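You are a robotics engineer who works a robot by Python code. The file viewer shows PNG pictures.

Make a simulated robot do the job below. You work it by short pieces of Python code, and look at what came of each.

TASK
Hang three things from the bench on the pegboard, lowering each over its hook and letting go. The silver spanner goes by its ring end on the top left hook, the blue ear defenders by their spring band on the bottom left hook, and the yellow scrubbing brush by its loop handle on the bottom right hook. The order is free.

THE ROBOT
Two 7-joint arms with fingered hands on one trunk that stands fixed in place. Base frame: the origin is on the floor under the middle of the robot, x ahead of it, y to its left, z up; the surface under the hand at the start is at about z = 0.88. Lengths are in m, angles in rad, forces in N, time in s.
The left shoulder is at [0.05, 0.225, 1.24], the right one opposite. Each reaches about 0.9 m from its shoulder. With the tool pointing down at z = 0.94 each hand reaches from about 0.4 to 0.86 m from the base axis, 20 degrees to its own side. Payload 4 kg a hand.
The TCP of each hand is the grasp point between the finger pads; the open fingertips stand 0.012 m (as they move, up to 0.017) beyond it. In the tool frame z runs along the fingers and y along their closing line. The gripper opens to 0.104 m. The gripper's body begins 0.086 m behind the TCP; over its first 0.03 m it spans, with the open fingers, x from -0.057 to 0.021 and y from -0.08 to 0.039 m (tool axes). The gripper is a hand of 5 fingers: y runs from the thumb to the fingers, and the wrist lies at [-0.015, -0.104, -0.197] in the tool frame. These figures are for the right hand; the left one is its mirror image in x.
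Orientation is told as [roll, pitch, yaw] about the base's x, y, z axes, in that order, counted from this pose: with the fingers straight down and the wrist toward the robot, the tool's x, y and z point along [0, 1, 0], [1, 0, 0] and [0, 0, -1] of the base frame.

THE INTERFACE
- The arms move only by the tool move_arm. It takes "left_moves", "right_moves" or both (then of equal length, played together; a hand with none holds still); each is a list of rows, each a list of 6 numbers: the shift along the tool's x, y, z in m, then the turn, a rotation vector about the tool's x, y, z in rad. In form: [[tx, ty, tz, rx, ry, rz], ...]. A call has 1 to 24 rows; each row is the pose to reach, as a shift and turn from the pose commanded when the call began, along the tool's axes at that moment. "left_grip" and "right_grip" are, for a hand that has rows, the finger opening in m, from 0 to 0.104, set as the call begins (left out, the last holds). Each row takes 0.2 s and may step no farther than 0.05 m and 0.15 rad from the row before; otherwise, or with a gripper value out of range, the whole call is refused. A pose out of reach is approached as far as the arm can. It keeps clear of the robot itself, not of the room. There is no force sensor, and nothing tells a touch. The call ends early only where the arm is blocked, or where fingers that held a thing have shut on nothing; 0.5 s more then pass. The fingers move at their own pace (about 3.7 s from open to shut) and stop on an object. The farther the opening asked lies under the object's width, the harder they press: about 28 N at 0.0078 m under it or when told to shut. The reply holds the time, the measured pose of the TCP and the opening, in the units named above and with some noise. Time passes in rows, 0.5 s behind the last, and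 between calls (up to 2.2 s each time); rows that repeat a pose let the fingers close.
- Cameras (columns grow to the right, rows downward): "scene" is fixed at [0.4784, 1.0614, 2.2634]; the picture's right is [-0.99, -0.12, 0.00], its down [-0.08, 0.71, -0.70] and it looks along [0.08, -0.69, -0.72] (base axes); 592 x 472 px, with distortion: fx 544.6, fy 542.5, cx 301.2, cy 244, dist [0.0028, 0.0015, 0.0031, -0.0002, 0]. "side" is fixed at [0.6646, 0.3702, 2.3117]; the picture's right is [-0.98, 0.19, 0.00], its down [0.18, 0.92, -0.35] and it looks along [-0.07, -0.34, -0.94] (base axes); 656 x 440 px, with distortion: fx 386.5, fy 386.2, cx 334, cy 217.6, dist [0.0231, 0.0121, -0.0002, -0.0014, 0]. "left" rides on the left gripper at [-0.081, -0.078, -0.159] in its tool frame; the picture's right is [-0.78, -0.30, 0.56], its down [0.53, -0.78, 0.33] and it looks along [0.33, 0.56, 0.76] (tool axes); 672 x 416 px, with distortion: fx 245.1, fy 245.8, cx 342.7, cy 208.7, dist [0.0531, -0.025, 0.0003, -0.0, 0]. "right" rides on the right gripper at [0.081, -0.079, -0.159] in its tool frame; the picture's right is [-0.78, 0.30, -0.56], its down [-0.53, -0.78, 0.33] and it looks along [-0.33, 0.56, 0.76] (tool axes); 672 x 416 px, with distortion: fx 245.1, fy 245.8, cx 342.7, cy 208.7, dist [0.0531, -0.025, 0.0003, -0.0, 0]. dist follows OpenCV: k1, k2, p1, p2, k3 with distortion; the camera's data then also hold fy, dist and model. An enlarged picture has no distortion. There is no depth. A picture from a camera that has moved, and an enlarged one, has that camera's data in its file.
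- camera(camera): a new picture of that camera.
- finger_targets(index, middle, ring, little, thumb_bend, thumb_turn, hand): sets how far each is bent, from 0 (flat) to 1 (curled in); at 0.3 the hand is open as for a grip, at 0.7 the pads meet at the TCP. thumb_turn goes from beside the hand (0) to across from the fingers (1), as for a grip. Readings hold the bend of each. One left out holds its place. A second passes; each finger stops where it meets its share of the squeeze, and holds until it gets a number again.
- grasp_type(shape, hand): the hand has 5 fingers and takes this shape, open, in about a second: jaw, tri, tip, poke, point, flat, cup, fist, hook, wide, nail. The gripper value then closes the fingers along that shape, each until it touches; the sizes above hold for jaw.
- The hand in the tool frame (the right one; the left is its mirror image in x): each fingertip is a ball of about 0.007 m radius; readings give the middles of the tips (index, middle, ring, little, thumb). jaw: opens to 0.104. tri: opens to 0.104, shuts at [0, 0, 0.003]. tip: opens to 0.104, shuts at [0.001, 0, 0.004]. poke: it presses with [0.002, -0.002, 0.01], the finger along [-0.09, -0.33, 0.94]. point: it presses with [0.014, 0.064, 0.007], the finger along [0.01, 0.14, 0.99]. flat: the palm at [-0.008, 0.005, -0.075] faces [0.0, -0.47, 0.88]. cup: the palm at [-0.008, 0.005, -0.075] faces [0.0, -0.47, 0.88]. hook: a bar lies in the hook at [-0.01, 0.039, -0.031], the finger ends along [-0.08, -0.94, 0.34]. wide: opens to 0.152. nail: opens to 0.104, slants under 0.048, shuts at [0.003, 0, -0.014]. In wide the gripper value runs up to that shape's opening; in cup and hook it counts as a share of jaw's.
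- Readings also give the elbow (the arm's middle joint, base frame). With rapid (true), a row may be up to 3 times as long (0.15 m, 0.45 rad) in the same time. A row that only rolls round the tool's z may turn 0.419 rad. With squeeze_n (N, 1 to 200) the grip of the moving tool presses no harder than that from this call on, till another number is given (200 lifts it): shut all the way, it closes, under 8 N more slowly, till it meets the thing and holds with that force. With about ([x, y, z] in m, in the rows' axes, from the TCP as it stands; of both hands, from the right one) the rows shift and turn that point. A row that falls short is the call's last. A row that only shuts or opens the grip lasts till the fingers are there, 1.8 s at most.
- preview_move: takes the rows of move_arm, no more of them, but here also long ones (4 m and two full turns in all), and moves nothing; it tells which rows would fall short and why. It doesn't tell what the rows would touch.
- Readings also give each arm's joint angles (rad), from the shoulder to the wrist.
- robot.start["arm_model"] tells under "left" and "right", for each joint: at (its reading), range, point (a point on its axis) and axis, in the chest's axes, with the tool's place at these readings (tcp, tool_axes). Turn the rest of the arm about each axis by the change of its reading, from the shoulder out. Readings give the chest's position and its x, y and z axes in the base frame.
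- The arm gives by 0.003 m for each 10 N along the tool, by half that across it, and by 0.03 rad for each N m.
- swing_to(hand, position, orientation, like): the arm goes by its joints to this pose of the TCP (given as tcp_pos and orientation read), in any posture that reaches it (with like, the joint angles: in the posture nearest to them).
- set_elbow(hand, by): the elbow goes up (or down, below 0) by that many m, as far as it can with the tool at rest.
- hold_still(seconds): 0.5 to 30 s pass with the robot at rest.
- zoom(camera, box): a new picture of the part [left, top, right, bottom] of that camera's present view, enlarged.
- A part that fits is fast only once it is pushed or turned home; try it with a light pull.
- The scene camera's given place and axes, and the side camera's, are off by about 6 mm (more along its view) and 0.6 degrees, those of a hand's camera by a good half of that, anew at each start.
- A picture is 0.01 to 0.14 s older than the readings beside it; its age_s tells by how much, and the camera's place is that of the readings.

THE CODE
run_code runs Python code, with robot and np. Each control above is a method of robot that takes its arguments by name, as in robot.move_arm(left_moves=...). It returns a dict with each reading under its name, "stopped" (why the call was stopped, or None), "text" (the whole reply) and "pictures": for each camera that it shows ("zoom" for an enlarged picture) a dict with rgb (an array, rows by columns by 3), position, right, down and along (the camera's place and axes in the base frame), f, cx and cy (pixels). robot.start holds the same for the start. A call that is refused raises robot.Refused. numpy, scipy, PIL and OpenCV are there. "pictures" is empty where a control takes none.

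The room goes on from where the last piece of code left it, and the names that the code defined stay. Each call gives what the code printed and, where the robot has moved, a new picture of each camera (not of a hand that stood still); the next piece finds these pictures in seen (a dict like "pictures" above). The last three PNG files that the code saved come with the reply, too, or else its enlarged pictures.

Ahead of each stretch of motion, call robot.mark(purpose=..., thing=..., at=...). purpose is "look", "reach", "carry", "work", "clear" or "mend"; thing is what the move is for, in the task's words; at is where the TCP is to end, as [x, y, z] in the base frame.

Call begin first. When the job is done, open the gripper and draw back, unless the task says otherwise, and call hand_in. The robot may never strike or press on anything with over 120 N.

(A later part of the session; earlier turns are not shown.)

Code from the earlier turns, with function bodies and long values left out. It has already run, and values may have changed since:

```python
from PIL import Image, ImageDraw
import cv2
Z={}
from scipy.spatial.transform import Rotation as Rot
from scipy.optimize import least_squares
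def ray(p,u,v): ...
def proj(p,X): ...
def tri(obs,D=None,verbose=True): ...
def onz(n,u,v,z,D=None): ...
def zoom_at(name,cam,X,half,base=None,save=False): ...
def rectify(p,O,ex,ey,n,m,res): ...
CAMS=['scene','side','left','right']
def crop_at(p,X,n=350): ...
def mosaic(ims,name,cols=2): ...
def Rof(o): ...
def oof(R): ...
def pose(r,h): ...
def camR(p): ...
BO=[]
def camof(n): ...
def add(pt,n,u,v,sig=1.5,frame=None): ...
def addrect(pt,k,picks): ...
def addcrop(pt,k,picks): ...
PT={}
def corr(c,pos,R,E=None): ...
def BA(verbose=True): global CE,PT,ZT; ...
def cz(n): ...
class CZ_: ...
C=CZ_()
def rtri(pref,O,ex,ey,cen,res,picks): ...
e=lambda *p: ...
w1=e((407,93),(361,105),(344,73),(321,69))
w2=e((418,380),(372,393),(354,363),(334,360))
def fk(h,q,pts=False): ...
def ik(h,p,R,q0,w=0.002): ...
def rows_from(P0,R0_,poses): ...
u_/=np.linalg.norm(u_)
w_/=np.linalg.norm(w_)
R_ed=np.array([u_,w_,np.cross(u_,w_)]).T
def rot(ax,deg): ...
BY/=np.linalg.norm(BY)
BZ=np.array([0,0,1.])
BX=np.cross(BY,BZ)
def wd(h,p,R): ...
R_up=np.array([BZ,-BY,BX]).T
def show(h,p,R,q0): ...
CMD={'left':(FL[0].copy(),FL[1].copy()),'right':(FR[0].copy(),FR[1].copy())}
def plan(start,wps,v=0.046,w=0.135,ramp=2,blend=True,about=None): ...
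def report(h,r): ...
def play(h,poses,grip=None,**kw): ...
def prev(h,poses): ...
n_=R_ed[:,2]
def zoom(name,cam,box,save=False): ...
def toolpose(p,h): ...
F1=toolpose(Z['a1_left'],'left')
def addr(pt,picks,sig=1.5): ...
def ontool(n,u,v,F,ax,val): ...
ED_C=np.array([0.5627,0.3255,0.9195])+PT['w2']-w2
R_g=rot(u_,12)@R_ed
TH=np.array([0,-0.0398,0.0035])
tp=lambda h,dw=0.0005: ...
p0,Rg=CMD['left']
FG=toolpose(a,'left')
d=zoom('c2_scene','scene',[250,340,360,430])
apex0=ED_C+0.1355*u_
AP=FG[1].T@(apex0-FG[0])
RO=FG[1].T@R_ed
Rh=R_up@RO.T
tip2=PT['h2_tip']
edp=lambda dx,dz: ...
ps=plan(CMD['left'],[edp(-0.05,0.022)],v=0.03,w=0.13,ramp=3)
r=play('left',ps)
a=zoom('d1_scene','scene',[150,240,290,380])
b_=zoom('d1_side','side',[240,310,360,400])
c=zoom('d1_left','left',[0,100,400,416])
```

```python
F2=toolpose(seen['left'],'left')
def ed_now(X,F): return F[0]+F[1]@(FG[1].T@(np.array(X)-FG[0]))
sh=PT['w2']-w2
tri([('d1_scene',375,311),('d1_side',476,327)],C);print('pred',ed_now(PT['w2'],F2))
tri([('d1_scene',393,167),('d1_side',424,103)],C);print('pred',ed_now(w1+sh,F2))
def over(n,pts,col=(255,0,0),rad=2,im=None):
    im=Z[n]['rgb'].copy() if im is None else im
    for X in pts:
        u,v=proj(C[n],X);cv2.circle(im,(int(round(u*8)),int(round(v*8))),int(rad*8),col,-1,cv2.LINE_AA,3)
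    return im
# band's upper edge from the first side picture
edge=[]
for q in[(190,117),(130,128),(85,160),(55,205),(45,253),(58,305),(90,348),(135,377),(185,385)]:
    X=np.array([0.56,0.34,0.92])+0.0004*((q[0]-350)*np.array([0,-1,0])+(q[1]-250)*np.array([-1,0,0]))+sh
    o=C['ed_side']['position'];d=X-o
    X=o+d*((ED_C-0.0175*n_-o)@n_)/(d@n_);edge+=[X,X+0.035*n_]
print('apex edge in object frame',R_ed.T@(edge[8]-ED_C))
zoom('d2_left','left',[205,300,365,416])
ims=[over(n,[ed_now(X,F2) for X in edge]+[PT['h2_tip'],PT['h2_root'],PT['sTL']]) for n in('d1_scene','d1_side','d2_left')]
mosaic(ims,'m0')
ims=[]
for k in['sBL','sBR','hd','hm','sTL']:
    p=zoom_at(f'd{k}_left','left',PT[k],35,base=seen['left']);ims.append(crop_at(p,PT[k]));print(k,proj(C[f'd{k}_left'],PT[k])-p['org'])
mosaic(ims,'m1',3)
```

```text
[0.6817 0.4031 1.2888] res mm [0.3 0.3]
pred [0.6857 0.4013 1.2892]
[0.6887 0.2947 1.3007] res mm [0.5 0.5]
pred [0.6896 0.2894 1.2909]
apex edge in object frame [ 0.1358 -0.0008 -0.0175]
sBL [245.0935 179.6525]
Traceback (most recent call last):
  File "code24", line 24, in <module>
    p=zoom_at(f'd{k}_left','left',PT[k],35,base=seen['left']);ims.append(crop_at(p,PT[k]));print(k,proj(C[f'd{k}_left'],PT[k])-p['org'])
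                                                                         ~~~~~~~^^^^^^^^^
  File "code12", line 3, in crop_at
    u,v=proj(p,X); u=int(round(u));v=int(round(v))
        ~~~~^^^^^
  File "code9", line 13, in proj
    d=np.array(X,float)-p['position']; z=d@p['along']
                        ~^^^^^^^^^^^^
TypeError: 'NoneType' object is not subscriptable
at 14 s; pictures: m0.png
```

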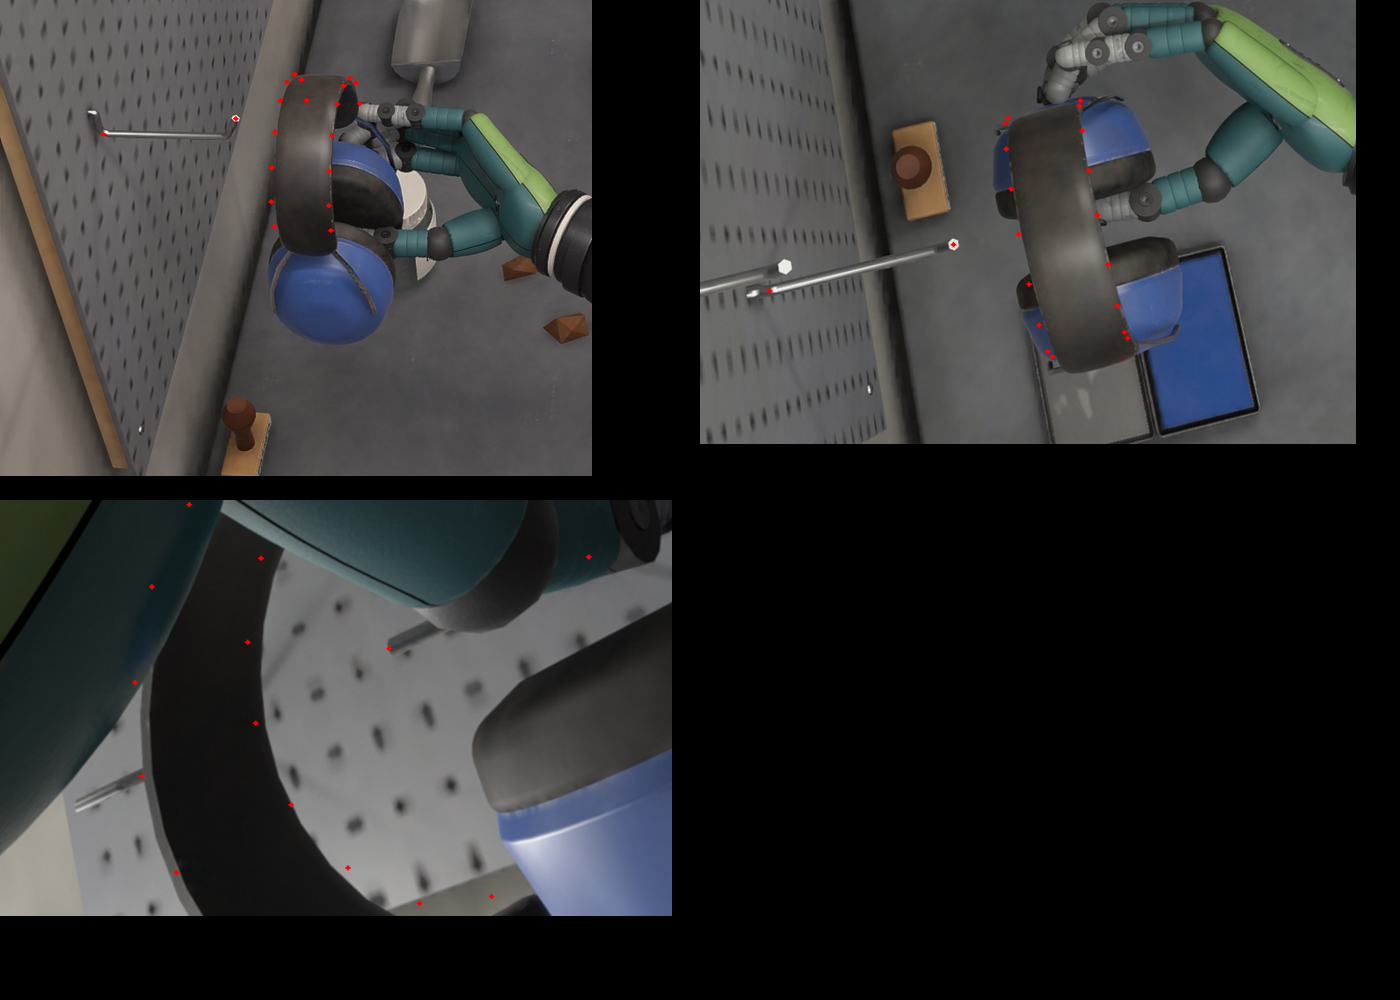

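```python
def calib_crops(tag,cam,keys,name='m1',cols=3):
    ims=[]
    for k in keys:
        p=zoom_at(f'{tag}{k}_{cam}',cam,PT[k],35,base=seen[cam])
        if p is None: print(k,'out');continue
        Xp=PT[k];u,v=proj(C[f'{tag}{k}_{cam}'],Xp);o,d=ray(p,u,v)
        ims.append(crop_at(p,o+d));print(len(ims)-1,k,proj(C[f'{tag}{k}_{cam}'],PT[k])-p['org'])
    mosaic(ims,name,cols)
def addc(tag,cam,k,u,v,sig=3):
    o=Z[f'{tag}{k}_{cam}']['org'];add(k,f'{tag}{k}_{cam}',o[0]+u,o[1]+v,sig)
calib_crops('d','left',['sBL','h3_root','hd','hm','h1_tip','h2_tip'])
```

```text
0 sBL [175.0935 174.6525]
1 h3_root [175.2791 175.5602]
2 hd [175.2078 174.8584]
3 hm [175.0326 174.9257]
4 h1_tip [175.0402 174.9557]
5 h2_tip [175.2307 175.192 ]
at 14 s; pictures: m1.png
```

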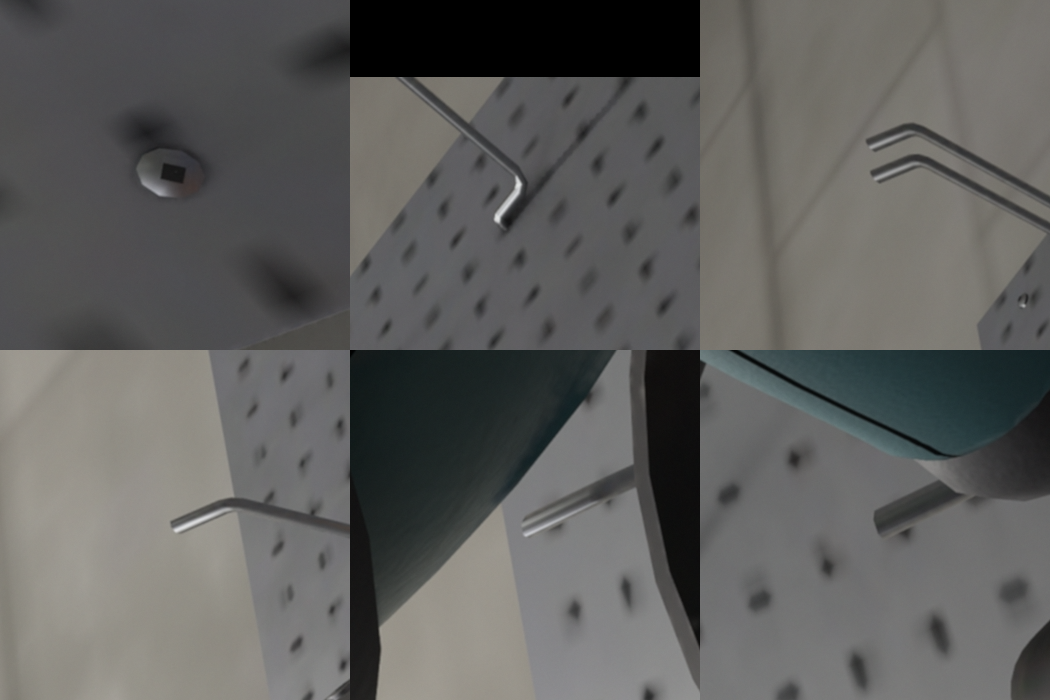

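```python
for k,u,v in[('sBL',173,173),('h3_root',173,183),('hd',175,177),('hm',175,177),('h1_tip',175,178),('h2_tip',178,175)]: addc('d','left',k,u,v,3 if k not in('h2_tip','sBL') else 5)
BA(['h'])
def edp(dx,dz,dy=-0.002): return (tip2+dx*BX+dy*BY+dz*BZ-Rh@AP,Rh)
ps=plan(CMD['left'],[edp(0.028,0.017),edp(0.040,0.003)],v=0.018,ramp=1)+[edp(0.04,z) for z in(-0.004,-0.010,-0.0135,-0.015)]
prev('left',ps)
r=play('left',ps)
a=zoom('e1_scene','scene',[145,250,255,350]);b_=zoom('e1_side','side',[235,325,335,400]);c=zoom('e1_left','left',[205,300,365,416])
mosaic([x['rgb'] for x in (a,b_,c)],'m0')
```

```text
rms 0.3628317456145684 ZT 0.8793313537360067 0.0011359776594899102
scene [-0.0009 -0.0007 -0.0053 -0.0062 -0.0002 -0.0027]
side [-0.0023 -0.0003  0.0015 -0.0008 -0.0014 -0.0067]
left [-0.003   0.0011  0.006   0.0022 -0.0035  0.0007]
right [-0.0012  0.0025 -0.0013 -0.0006 -0.0004 -0.0098]
h1_bend [0.8148 0.3481 1.5831] [0.0009 0.0007 0.0008]
h1_root [0.8598 0.3498 1.5804] [0.001  0.0007 0.0008]
h1_tip [0.8068 0.3482 1.6011] [0.0006 0.0004 0.0005]
h2_bend [0.7801 0.3475 1.3819] [0.001  0.0008 0.0012]
h2_root [0.8594 0.3503 1.3766] [0.0011 0.0009 0.0013]
h2_tip [0.7718 0.3471 1.3999] [0.0006 0.0004 0.0006]
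h3_bend [ 0.817  -0.3873  1.3813] [0.0014 0.0041 0.0041]
h3_root [ 0.886  -0.3837  1.3787] [0.0009 0.0015 0.0011]
h3_tip [ 0.8088 -0.3882  1.3994] [0.0008 0.0022 0.0021]
hd [ 0.7984 -0.3775  1.6031] [0.0007 0.0009 0.0007]
hd2 [ 0.7993 -0.3994  1.603 ] [0.0007 0.0011 0.0008]
hm [ 0.796  -0.0332  1.6027] [0.0006 0.0006 0.0006]
11 rows; every row is in reach
left fingertips at the last pose, as now bent (base frame): [[0.814, 0.283, 1.237], [0.814, 0.283, 1.254], [0.81, 0.283, 1.271], [0.802, 0.269, 1.286], [0.799, 0.341, 1.242]]
t 16.0 stopped None | tcp [0.8038 0.31   1.2457] dp mm [ 0.2 -0.1  2.7] dr [-0.0067  0.0004  0.0036] gap 0.0414
  q [1.679, 0.904, -1.681, 1.351, -0.096, -0.042, 0.173] elbow [0.2813, 0.4889, 1.2614] bend [0.53, 0.53, 0.54, 0.46, 0.55, 1.0]
  tips [[-0.0058, 0.0295, 0.0046], [0.0112, 0.0289, 0.0043], [0.027, 0.0287, -0.0005], [0.043, 0.0408, -0.0116], [0.0007, -0.0319, 0.0037]]
at 16 s; pictures: scene, left, side, m0.png
```

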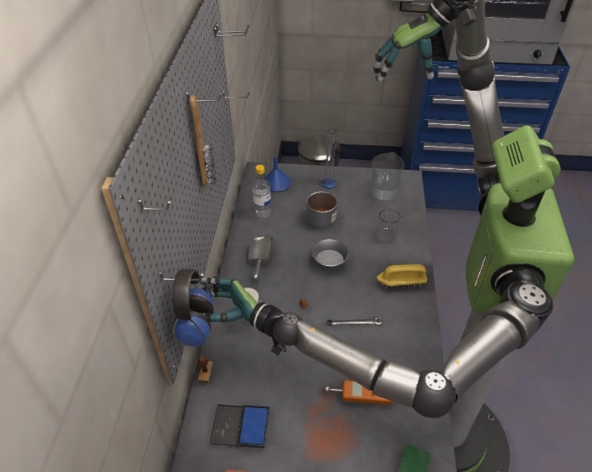

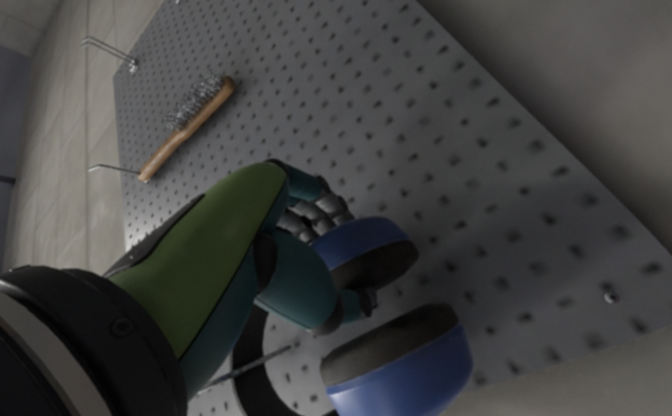

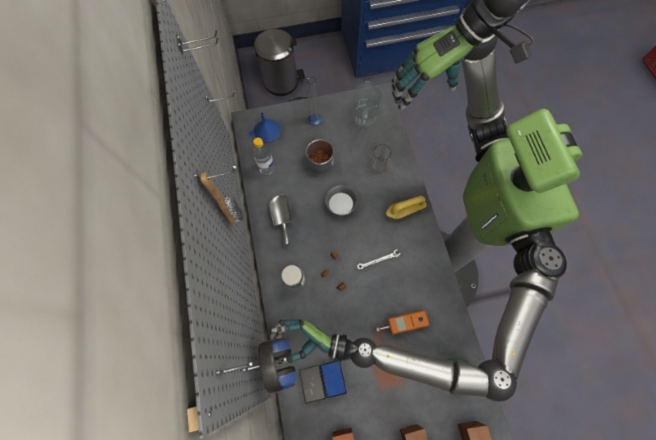

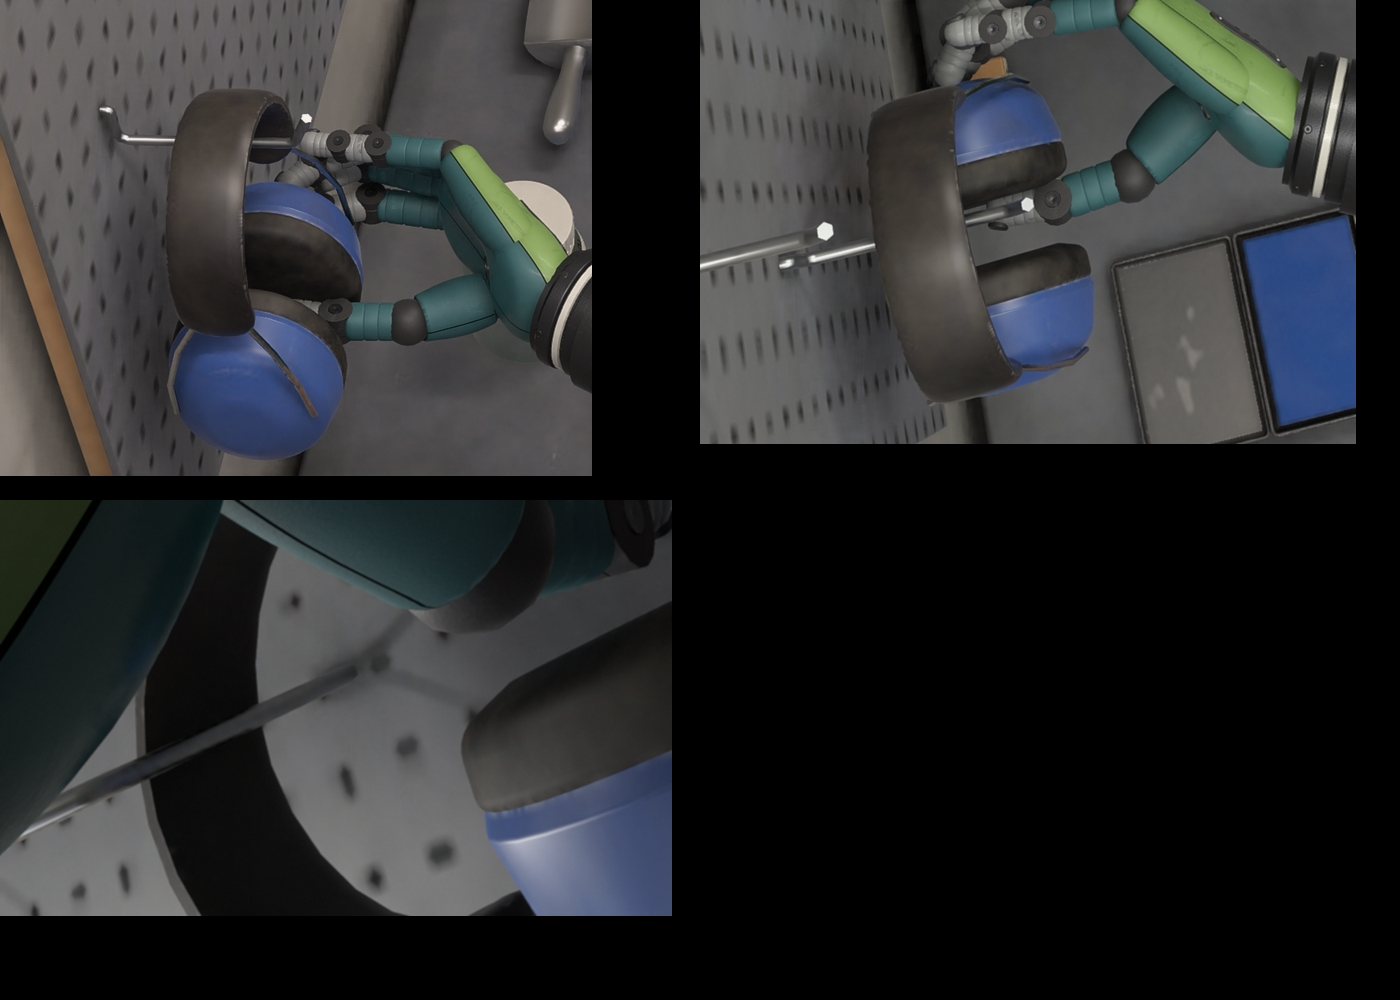

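```python
p0,Rc=CMD['left']
p1=p0-0.0045*BY+0.002*BZ
robot.mark(purpose='clear',thing='blue ear defenders',at=[float(x) for x in p1-0.10*BX])
ps=[(p0+(p1-p0)*s,Rc) for s in(0.15,0.45,0.75,1)]+[(p1-d*BX,Rc) for d in(0.002,0.007,0.015,0.026,0.04,0.058,0.078,0.093,0.10)]
r=play('left',ps,grip=0.064)
a=zoom('f1_scene','scene',[145,250,255,350]);b_=zoom('f1_side','side',[235,325,335,400])
mosaic([x['rgb'] for x in (a,b_)],'m0')
```

```text
t 19.9 stopped None | tcp [0.7017 0.3013 1.2436] dp mm [-2.1 -0.6 -1.4] dr [-0.0031 -0.0018  0.0036] gap 0.0651
  q [1.822, 1.141, -1.827, 1.794, -0.096, -0.239, 0.201] elbow [0.2101, 0.535, 1.2741] bend [0.45, 0.45, 0.45, 0.46, 0.45, 0.99]
  tips [[-0.0058, 0.04, 0.0042], [0.0112, 0.0399, 0.0046], [0.0268, 0.0394, -0.0001], [0.0423, 0.0408, -0.0129], [0.0003, -0.0398, 0.0031]]
at 20 s; pictures: scene, left, side, m0.png
```

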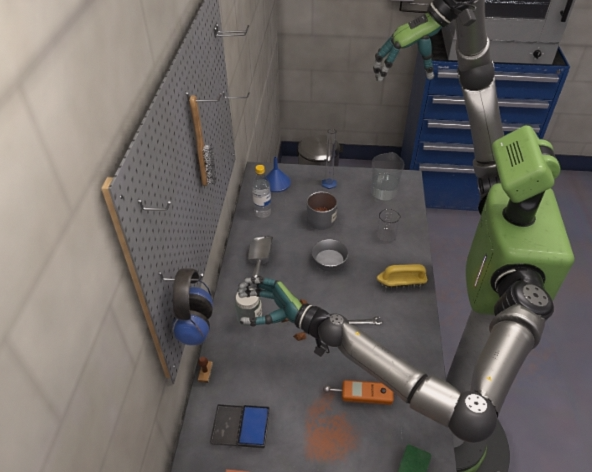

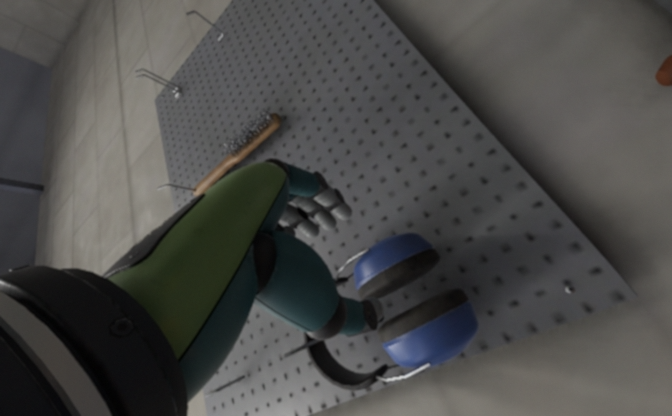

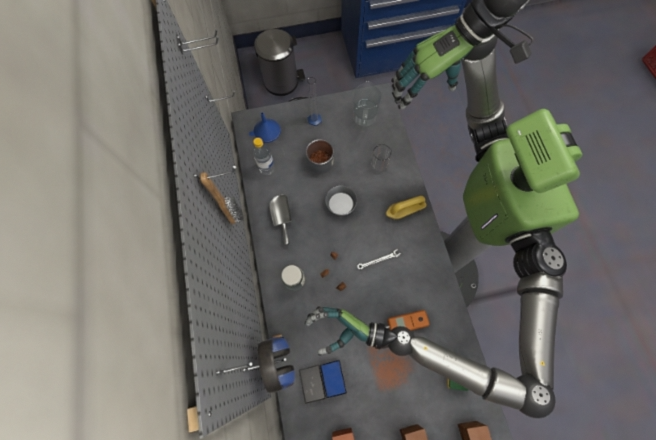

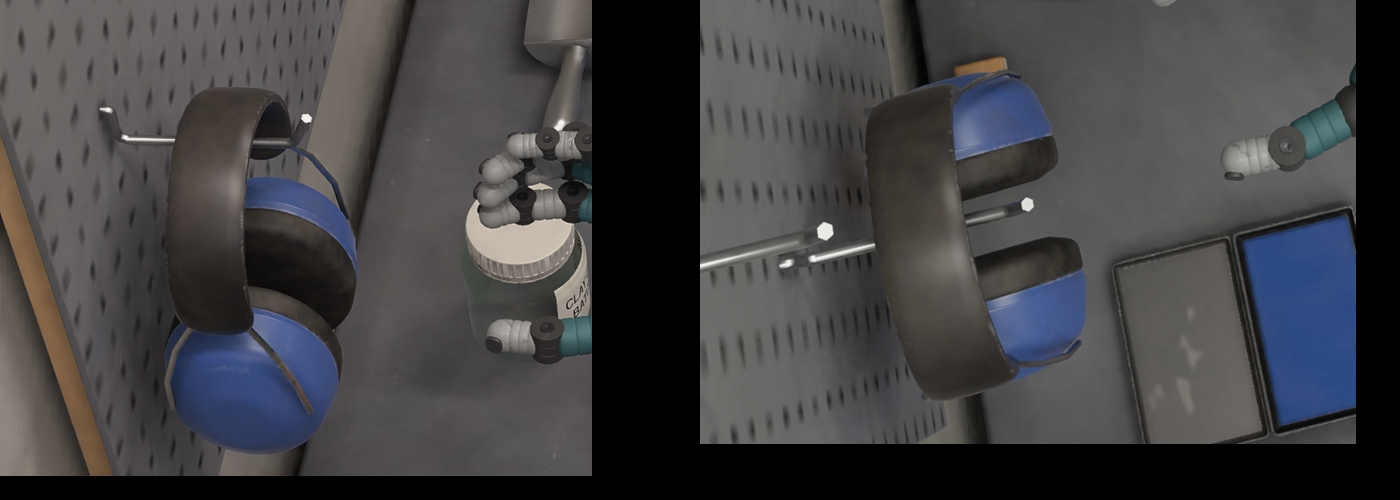

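```python
calib_crops('f','left',['h3_tip','h3_root','h1_tip','h1_bend','h1_root','sBL'])
ang=np.radians(10.0)
sa=np.array([np.cos(ang),np.sin(ang),0]);sb=np.array([np.sin(ang),-np.cos(ang),0])
O=PT['ring']-0.08*sa;O[2]=ZT+0.004
ims=[rectify(C['sp_'+c],O,sa,sb,1400,260,0.00014) for c in CAMS]
for im in ims:
    cv2.line(im,(0,130),(1400,130),(255,0,0),1)
    for k in range(-9,10): cv2.line(im,(int(700+k/0.014),120),(int(700+k/0.014),140),(255,0,0),1)
Image.fromarray(np.vstack(ims)).save('m0.png')
```

```text
0 h3_tip [175.1346 175.1063]
1 h3_root [175.4871 175.6281]
2 h1_tip [175.2965 174.4453]
3 h1_bend [174.7772 174.5843]
4 h1_root [175.1498 174.838 ]
5 sBL [174.9965 175.041 ]
at 20 s; pictures: m1.png, m0.png
```

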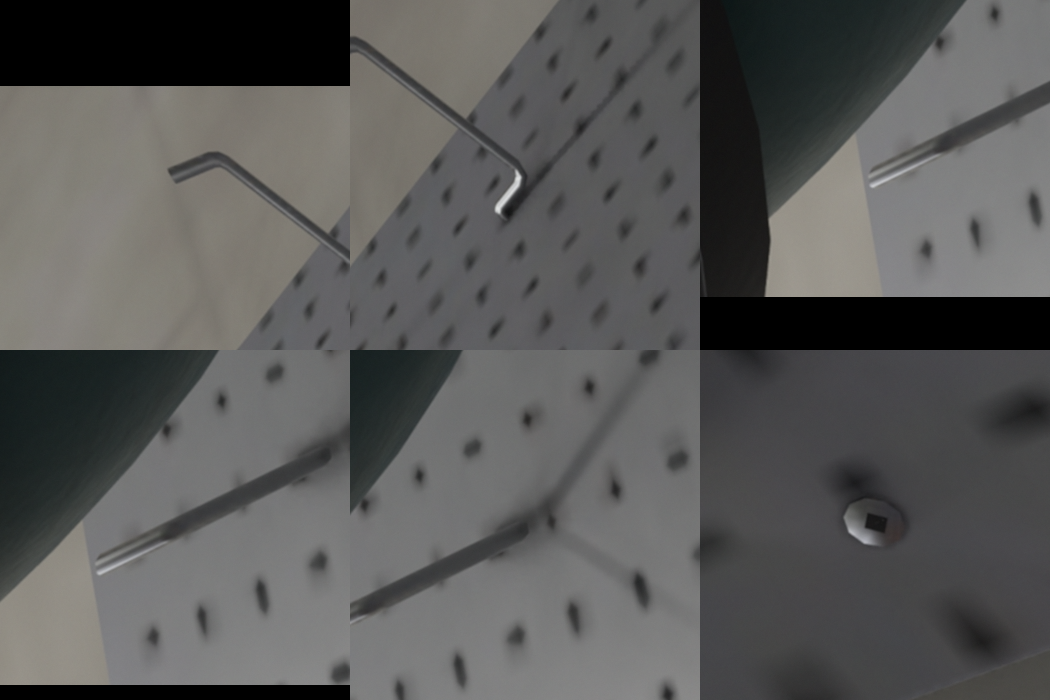

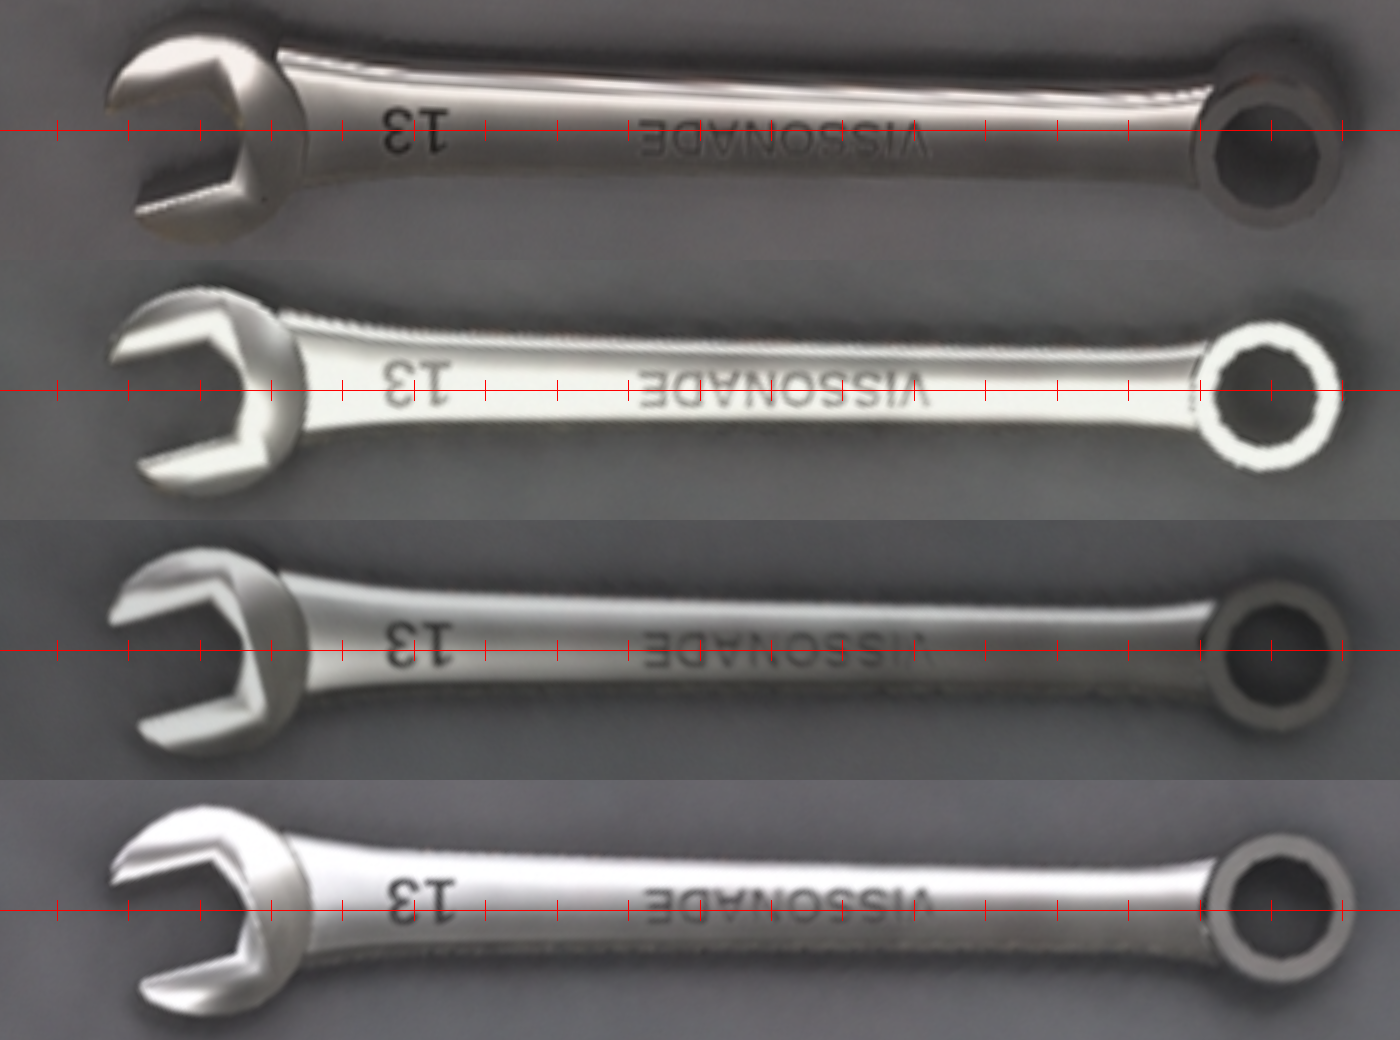

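```python
for k,u,v in[('h3_tip',172,176),('h3_root',173,173),('h1_tip',170,180),('h1_bend',172,180),('sBL',176,173)]: addc('f','left',k,u,v,3 if k!='sBL' else 5)
o=Z['fh3_tip_left']['org'];add('h3_bend','fh3_tip_left',o[0]+218,o[1]+156,3)
BA(['h','ring'])
ang=np.radians(9.6)
sa=np.array([np.cos(ang),np.sin(ang),0]);sb=np.array([np.sin(ang),-np.cos(ang),0])
R_sp=np.array([sa,sb,[0,0,-1]]).T
G=PT['ring']-0.088*sa;G[2]=ZT
pre=G+0.003*sa+[0,0,0.025]
robot.mark(purpose='reach',thing='silver spanner',at=[float(x) for x in G])
r=robot.grasp_type(shape='nail',hand='left');report('left',r)
ps=plan(CMD['left'],[(pre+[0.02,0.02,0.07],rot([0,1,0],-8)@R_sp),(pre,R_sp)],v=0.04,ramp=3);prev('left',ps)
r=play('left',ps,grip=0.024)
```

```text
rms 0.39131683305116743 ZT 0.8793976326100557 0.001120224492634598
scene [-0.0009 -0.0008 -0.0048 -0.0063 -0.0002 -0.0025]
side [-0.0023 -0.0004  0.002  -0.0009 -0.0015 -0.0065]
left [-0.0031  0.001   0.0064  0.0024 -0.0032  0.001 ]
right [-0.0012  0.0025 -0.001  -0.0008 -0.0004 -0.0095]
h1_bend [0.8144 0.3482 1.5833] [0.0007 0.0006 0.0007]
h1_root [0.8597 0.3496 1.5803] [0.0009 0.0007 0.0008]
h1_tip [0.8066 0.3481 1.6011] [0.0005 0.0004 0.0005]
h2_bend [0.7801 0.3474 1.3819] [0.001  0.0008 0.0012]
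h2_root [0.8593 0.3501 1.3766] [0.0011 0.0009 0.0013]
h2_tip [0.7718 0.347  1.3999] [0.0006 0.0004 0.0006]
h3_bend [ 0.8161 -0.3868  1.3819] [0.0009 0.0015 0.0011]
h3_root [ 0.8858 -0.3839  1.3785] [0.0009 0.0014 0.0009]
h3_tip [ 0.8084 -0.3876  1.3999] [0.0007 0.0011 0.001 ]
hd [ 0.7983 -0.3775  1.6029] [0.0006 0.0009 0.0007]
hd2 [ 0.7991 -0.3993  1.6029] [0.0007 0.0011 0.0008]
hm [ 0.7959 -0.0333  1.6025] [0.0006 0.0005 0.0006]
ring [0.507  0.0646 0.8879] [0.0007 0.0007 0.0017]
t 20.8 stopped None | tcp [0.7018 0.3012 1.2436] dp mm [-2.  -0.7 -1.4] dr [-0.0031 -0.0018  0.0016] gap 0.0961
  q [1.82, 1.141, -1.827, 1.794, -0.096, -0.239, 0.201] elbow [0.207, 0.5352, 1.2772] bend [0.31, 0.9, 0.94, 0.92, 0.34, 0.98]
  tips [[-0.0006, 0.0573, 0.003], [0.0089, -0.0045, -0.043], [0.0243, -0.0069, -0.0531], [0.0363, -0.0096, -0.0559], [-0.0001, -0.0593, 0.0022]]
17 rows; every row is in reach
left fingertips at the last pose, as now bent (base frame): [[0.433, -0.006, 0.902], [0.431, 0.056, 0.948], [0.447, 0.061, 0.959], [0.458, 0.065, 0.962], [0.413, 0.108, 0.903]]
t 24.8 stopped None | tcp [0.4237 0.0485 0.9049] dp mm [ 0.5 -1.9  0.5] dr [-0.0018 -0.0013 -0.0008] gap 0.0242
  q [1.698, 0.668, -2.166, 1.998, 1.548, -0.415, -0.154] elbow [0.3317, 0.4301, 1.2675] bend [0.72, 0.93, 0.95, 0.96, 0.5, 1.0]
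  tips [[-0.0029, 0.0194, -0.0132], [0.0095, -0.0039, -0.047], [0.0253, -0.007, -0.055], [0.0372, -0.0079, -0.0615], [-0.0018, -0.0195, -0.0142]]
at 25 s; pictures: scene, left, side
```

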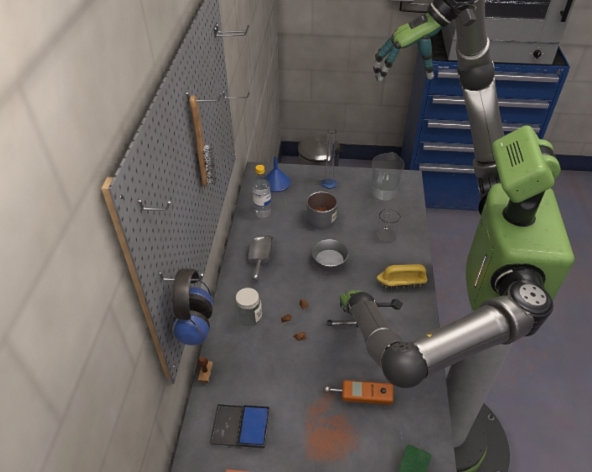

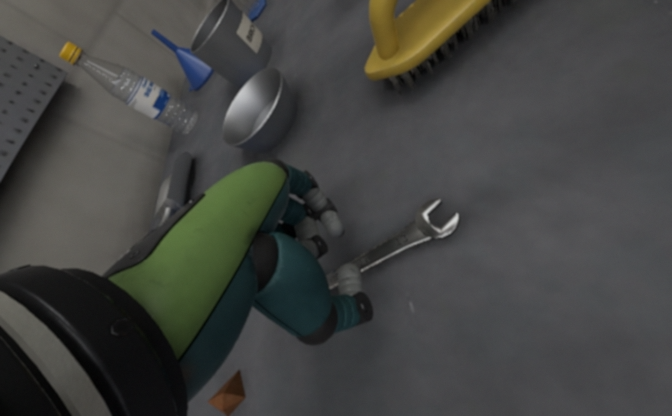

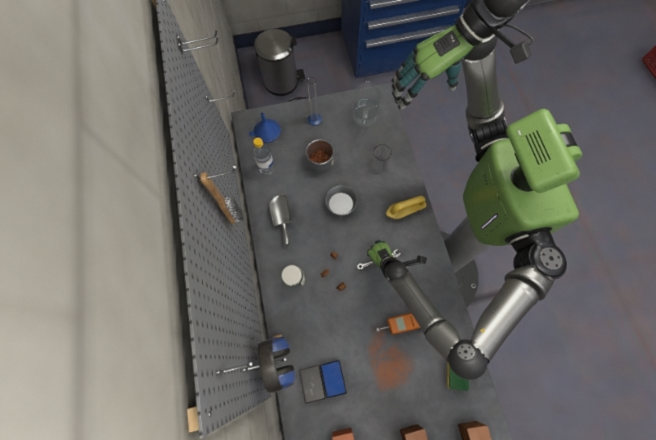

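```python
calib_crops('g','left',['T_scratch','jaw1','jaw2','cap','sBR','T_spots'])
a=zoom('g1_left','left',[290,190,470,330],True)
b_=zoom('g2_left','left',[340,0,560,110],True)
```

```text
0 T_scratch [175.356  174.6601]
1 jaw1 [174.8295 175.4896]
2 jaw2 [174.5573 175.4177]
3 cap [175.4021 175.3817]
4 sBR [175.2241 175.3655]
5 T_spots [175.2148 174.6794]
at 25 s; pictures: m1.png, g1_left.png, g2_left.png
```

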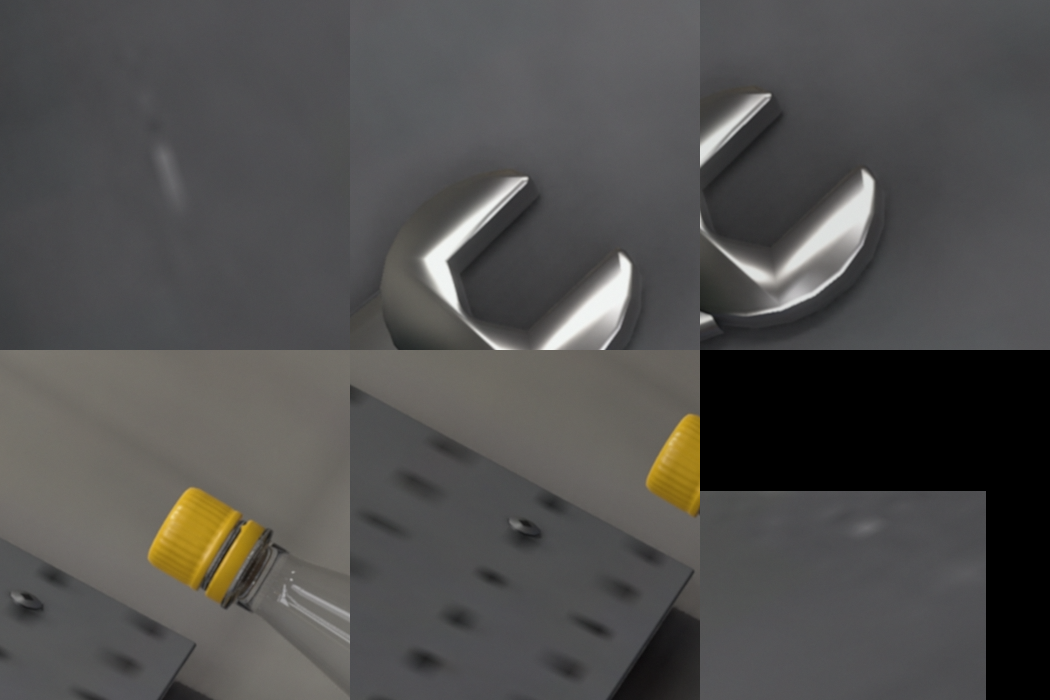

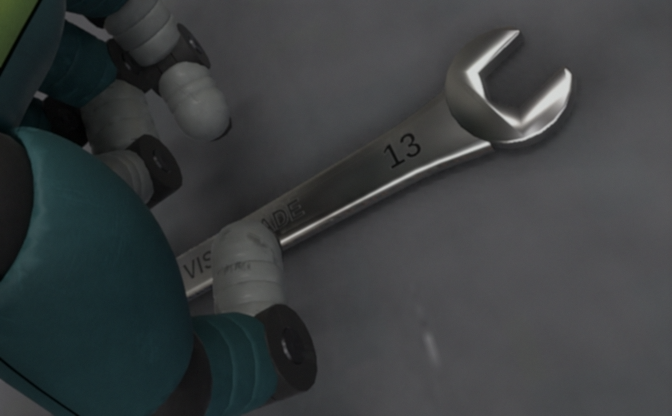

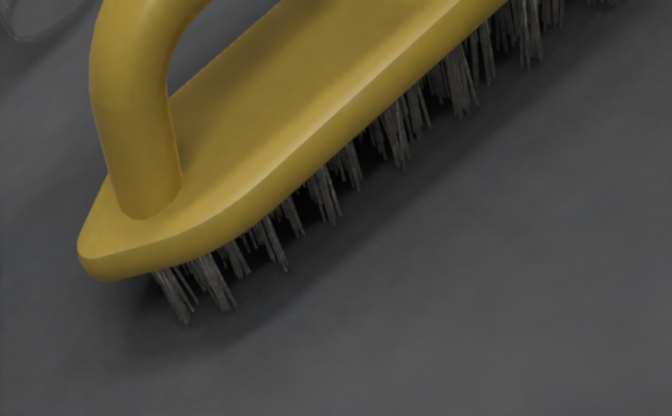

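```python
for k,u,v in[('T_scratch',169,175),('jaw1',178,177),('jaw2',164,169),('sBR',173,176),('T_spots',165,178)]: addc('g','left',k,u,v,5)
BA(['ring','jaw'])
F3=toolpose(seen['left'],'left');print(F3[0],F3[0]-CMD['left'][0])
for uv in[(402,151),(296,212),(198,266)]:
    X=onz('g1_left',*uv,ZT+0.0055,C);print(X,(X-G)@sa,(X-G)@sb)
print('index nail',ontool('g1_left',228,132,F3,0,-0.0045))
tgt=G+0.003*sa-0.001*sb;tgt[2]=ZT-0.0062
p0=CMD['left'][0]
ps=[(p0+(tgt-p0)*s,R_sp) for s in(0.2,0.45,0.68,0.84,0.94,1)]
r=play('left',ps)
a=zoom('h_left','left',[290,190,470,330],True);print(toolpose(a,'left')[0])
```

```text
rms 0.39557137412318827 ZT 0.8791076637540339 0.0006911493017089945
scene [-0.0009 -0.0006 -0.0045 -0.0062 -0.0003 -0.0025]
side [-0.0023 -0.0002  0.0022 -0.0007 -0.0017 -0.0065]
left [-0.0029  0.001   0.0065  0.0025 -0.0032  0.0007]
right [-0.0012  0.0026 -0.0007 -0.0005 -0.0003 -0.0098]
jaw1 [0.3531 0.0256 0.8835] [0.0006 0.0012 0.0026]
jaw2 [0.3465 0.0407 0.8861] [0.0005 0.0011 0.0028]
ring [0.5073 0.0643 0.8877] [0.0006 0.0007 0.0016]
[0.4247 0.0499 0.9052] [ 0.0015 -0.0006  0.0008]
[0.3899 0.0445 0.8846] -0.030818307831698345 0.00026092155658790706
[0.4228 0.0501 0.8846] 0.0025801799328534214 0.00028700806722265507
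[0.4569 0.0552 0.8846] 0.03700174802608419 0.0009407442682095714
index nail [-0.0045  0.015  -0.0078]
t 26.5 stopped None | tcp [0.4225 0.0515 0.873 ] dp mm [-0.5  0.1  0.1] dr [-0.0016 -0.0023 -0.0008] gap 0.0242
  q [1.632, 0.654, -2.183, 1.962, 1.473, -0.375, -0.134] elbow [0.3376, 0.4273, 1.2453] bend [0.72, 0.93, 0.95, 0.96, 0.5, 1.0]
  tips [[-0.0029, 0.0194, -0.0132], [0.0095, -0.0039, -0.047], [0.0253, -0.007, -0.055], [0.0372, -0.0079, -0.0615], [-0.0018, -0.0195, -0.0142]]
[0.4227 0.0515 0.8735]
at 27 s; pictures: scene, left, side, h_left.png
```

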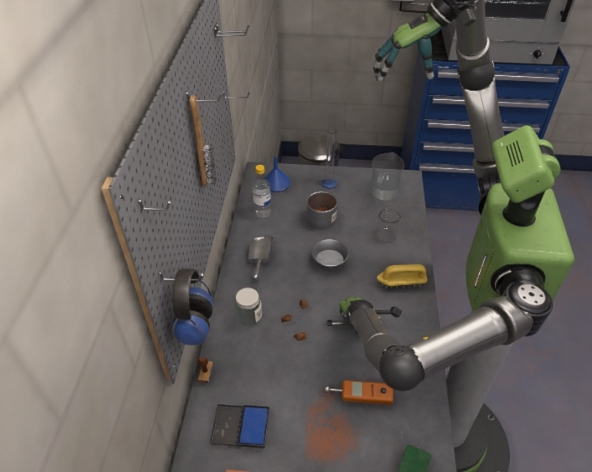

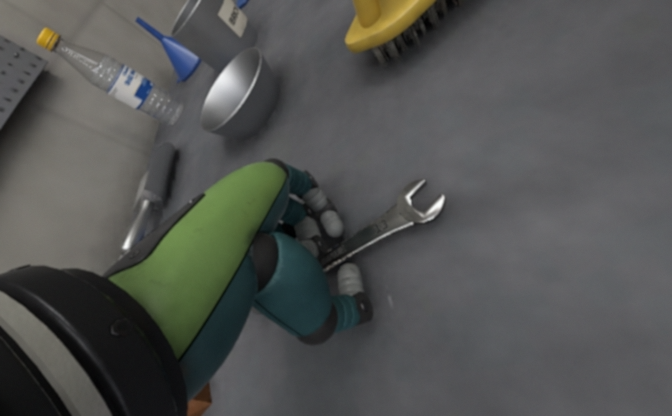

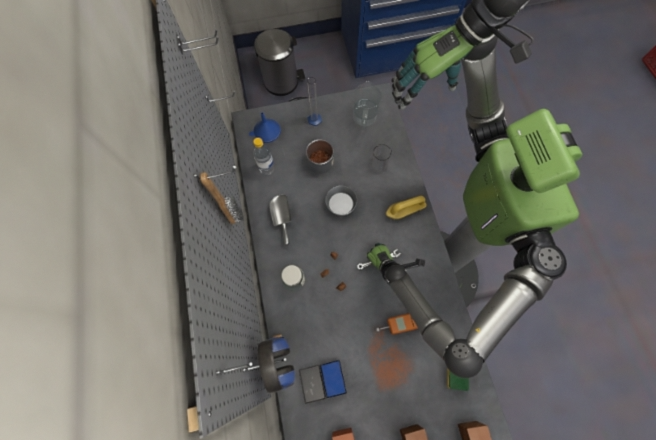

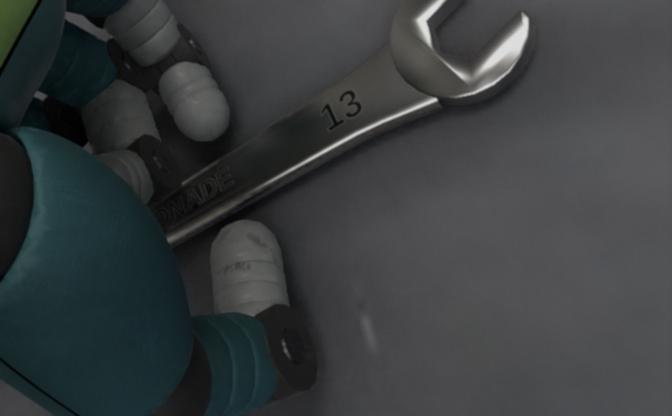

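```python
p0=CMD['left'][0]
r=play('left',[(p0+0.001*sb+[0,0,-0.0015],R_sp)])
a=zoom('h2_left','left',[290,190,470,330]);print(toolpose(a,'left')[0])
def big(im,box,k=3,g=1.8): return np.clip(cv2.resize(im[box[1]:box[3],box[0]:box[2]],None,fx=k,fy=k,interpolation=cv2.INTER_CUBIC).astype(float)*g,0,255).astype(np.uint8)
Image.fromarray(np.hstack([big(Z[n]['rgb'],[140,40,330,400],2) for n in('g1_left','h_left','h2_left')])).save('m0.png')
```

```text
t 27.1 stopped None | tcp [0.4214 0.0488 0.8719] dp mm [-1.8 -1.6  0.5] dr [-0.0036 -0.0026 -0.0008] gap 0.0242
  q [1.628, 0.651, -2.182, 1.958, 1.47, -0.374, -0.131] elbow [0.3381, 0.424, 1.2439] bend [0.72, 0.93, 0.95, 0.96, 0.5, 1.0]
  tips [[-0.0029, 0.0194, -0.0132], [0.0095, -0.0039, -0.047], [0.0253, -0.007, -0.055], [0.0372, -0.0079, -0.0615], [-0.0018, -0.0195, -0.0142]]
[0.4239 0.0505 0.8722]
at 27 s; pictures: scene, side, m0.png
```

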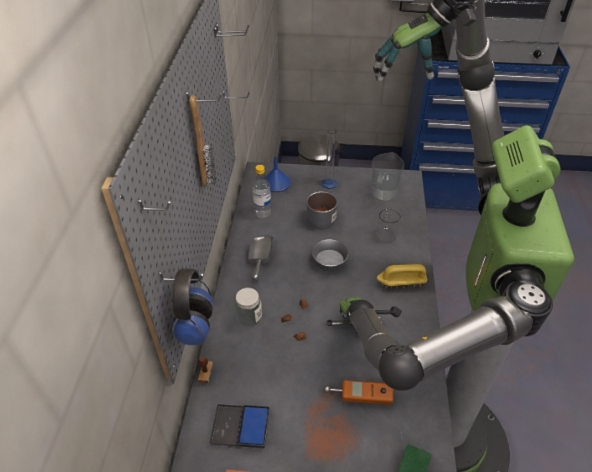

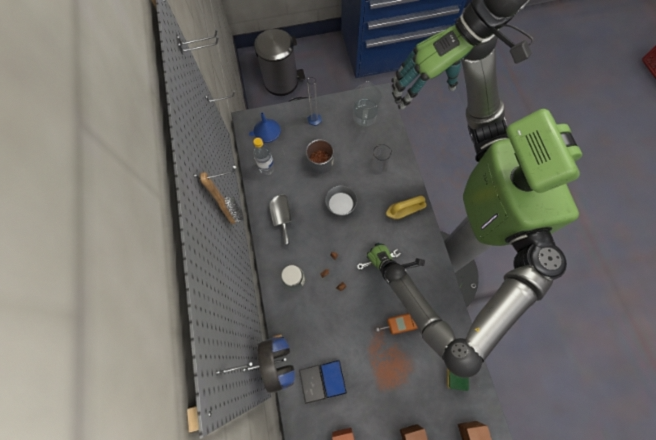

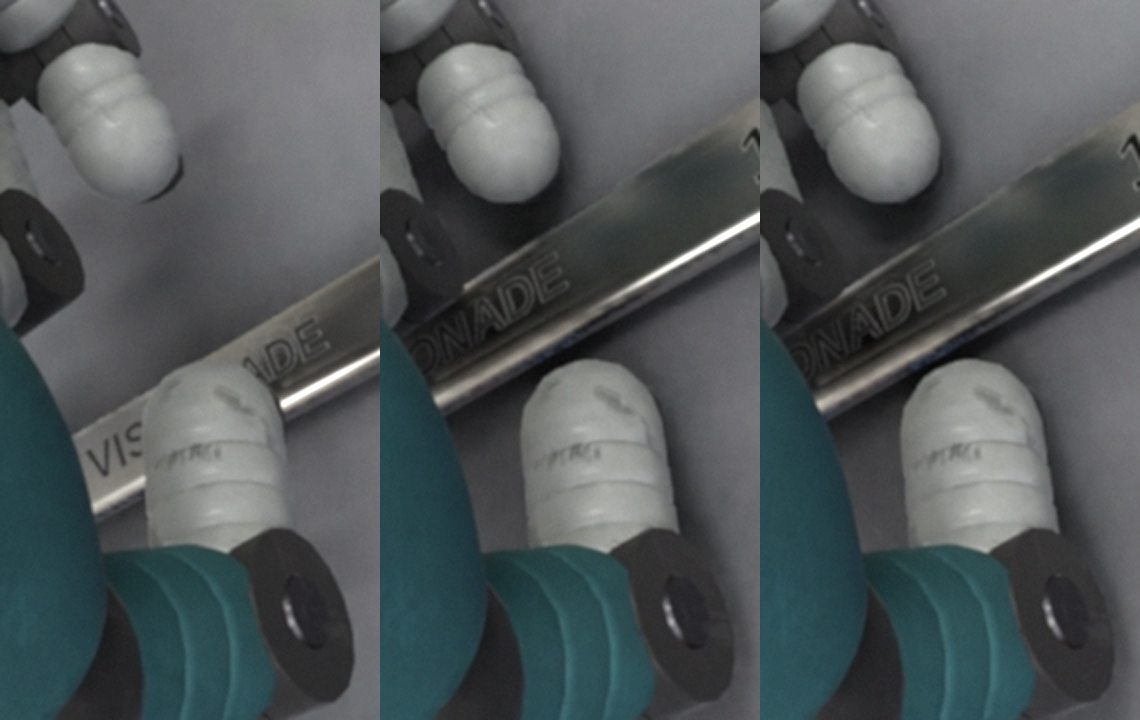

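```python
def sank(n1,n2):
    g=[cv2.GaussianBlur(cv2.cvtColor(Z[n]['rgb'],cv2.COLOR_RGB2GRAY),(0,0),1.0) for n in(n1,n2)]
    pts=np.array([[222,178],[195,195],[335,115],[350,103],[367,335],[525,15],[470,82],[445,103],[432,28]],np.float32)
    q,st,er=cv2.calcOpticalFlowPyrLK(g[0],g[1],pts,None,winSize=(27,27),maxLevel=2)
    F=toolpose(Z[n1],'left')
    X=np.array([onz(n1,u,v,ZT+(0 if v>300 else 0.0055),C) for u,v in pts])
    s=least_squares(lambda t:(proj(C[n1],X-t)-q).ravel(),np.zeros(3),loss='soft_l1',f_scale=0.3,x_scale=1e-3)
    print(np.round(q-pts,1).tolist());print('moved mm',s.x*1000,'res',np.round(s.fun,1))
    fp=np.array([[205,138],[245,222],[262,240],[292,345],[190,90]],np.float32)
    q,st,er=cv2.calcOpticalFlowPyrLK(g[0],g[1],fp,None,winSize=(21,21),maxLevel=1);print('fingers',np.round(q-fp,2).tolist())
sank('h_left','h2_left')
```

```text
[[-1.7000000476837158, 3.5999999046325684], [-1.7999999523162842, 3.4000000953674316], [-0.800000011920929, 3.299999952316284], [-0.6000000238418579, 3.200000047683716], [-0.30000001192092896, 7.5], [1.0, 2.200000047683716], [0.5, 3.200000047683716], [0.30000001192092896, 3.299999952316284], [0.0, 2.5999999046325684]]
moved mm [ 0.0992 -1.2261 -1.2155] res [-0.  -0.  -0.2  0.3 -0.  -0.  -0.  -0.  -0.3 -1.6  0.2  0.4  0.1 -0.  -0.   0.1  0.1 -0.1]
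fingers [[-0.11999999731779099, 0.17000000178813934], [1.0800000429153442, -0.05000000074505806], [0.4000000059604645, -0.019999999552965164], [0.029999999329447746, -0.009999999776482582], [-1.1200000047683716, 0.10000000149011612]]
at 27 s; pictures: none, as the robot has not moved
```

```python
p0=CMD['left'][0]+[0,0,-0.001]
r=play('left',[(p0,R_sp)]*4,grip=0.0,squeeze_n=5)
a=zoom('h3_left','left',[290,170,470,330],True);print(toolpose(a,'left')[0])
```

```text
t 29.2 stopped None | tcp [0.4229 0.0489 0.8728] dp mm [-0.3 -1.5  2.4] dr [-0.0016 -0.0023 -0.0008] gap 0.01
  q [1.627, 0.651, -2.182, 1.955, 1.475, -0.375, -0.138] elbow [0.3381, 0.424, 1.2439] bend [0.74, 0.99, 1.0, 1.0, 0.5, 1.0]
  tips [[-0.0029, 0.0106, -0.0139], [0.0093, -0.0043, -0.0555], [0.0247, -0.0069, -0.0633], [0.036, -0.0072, -0.0678], [-0.0026, -0.013, -0.0148]]
[0.4246 0.0514 0.8724]
at 29 s; pictures: scene, left, side, h3_left.png
```

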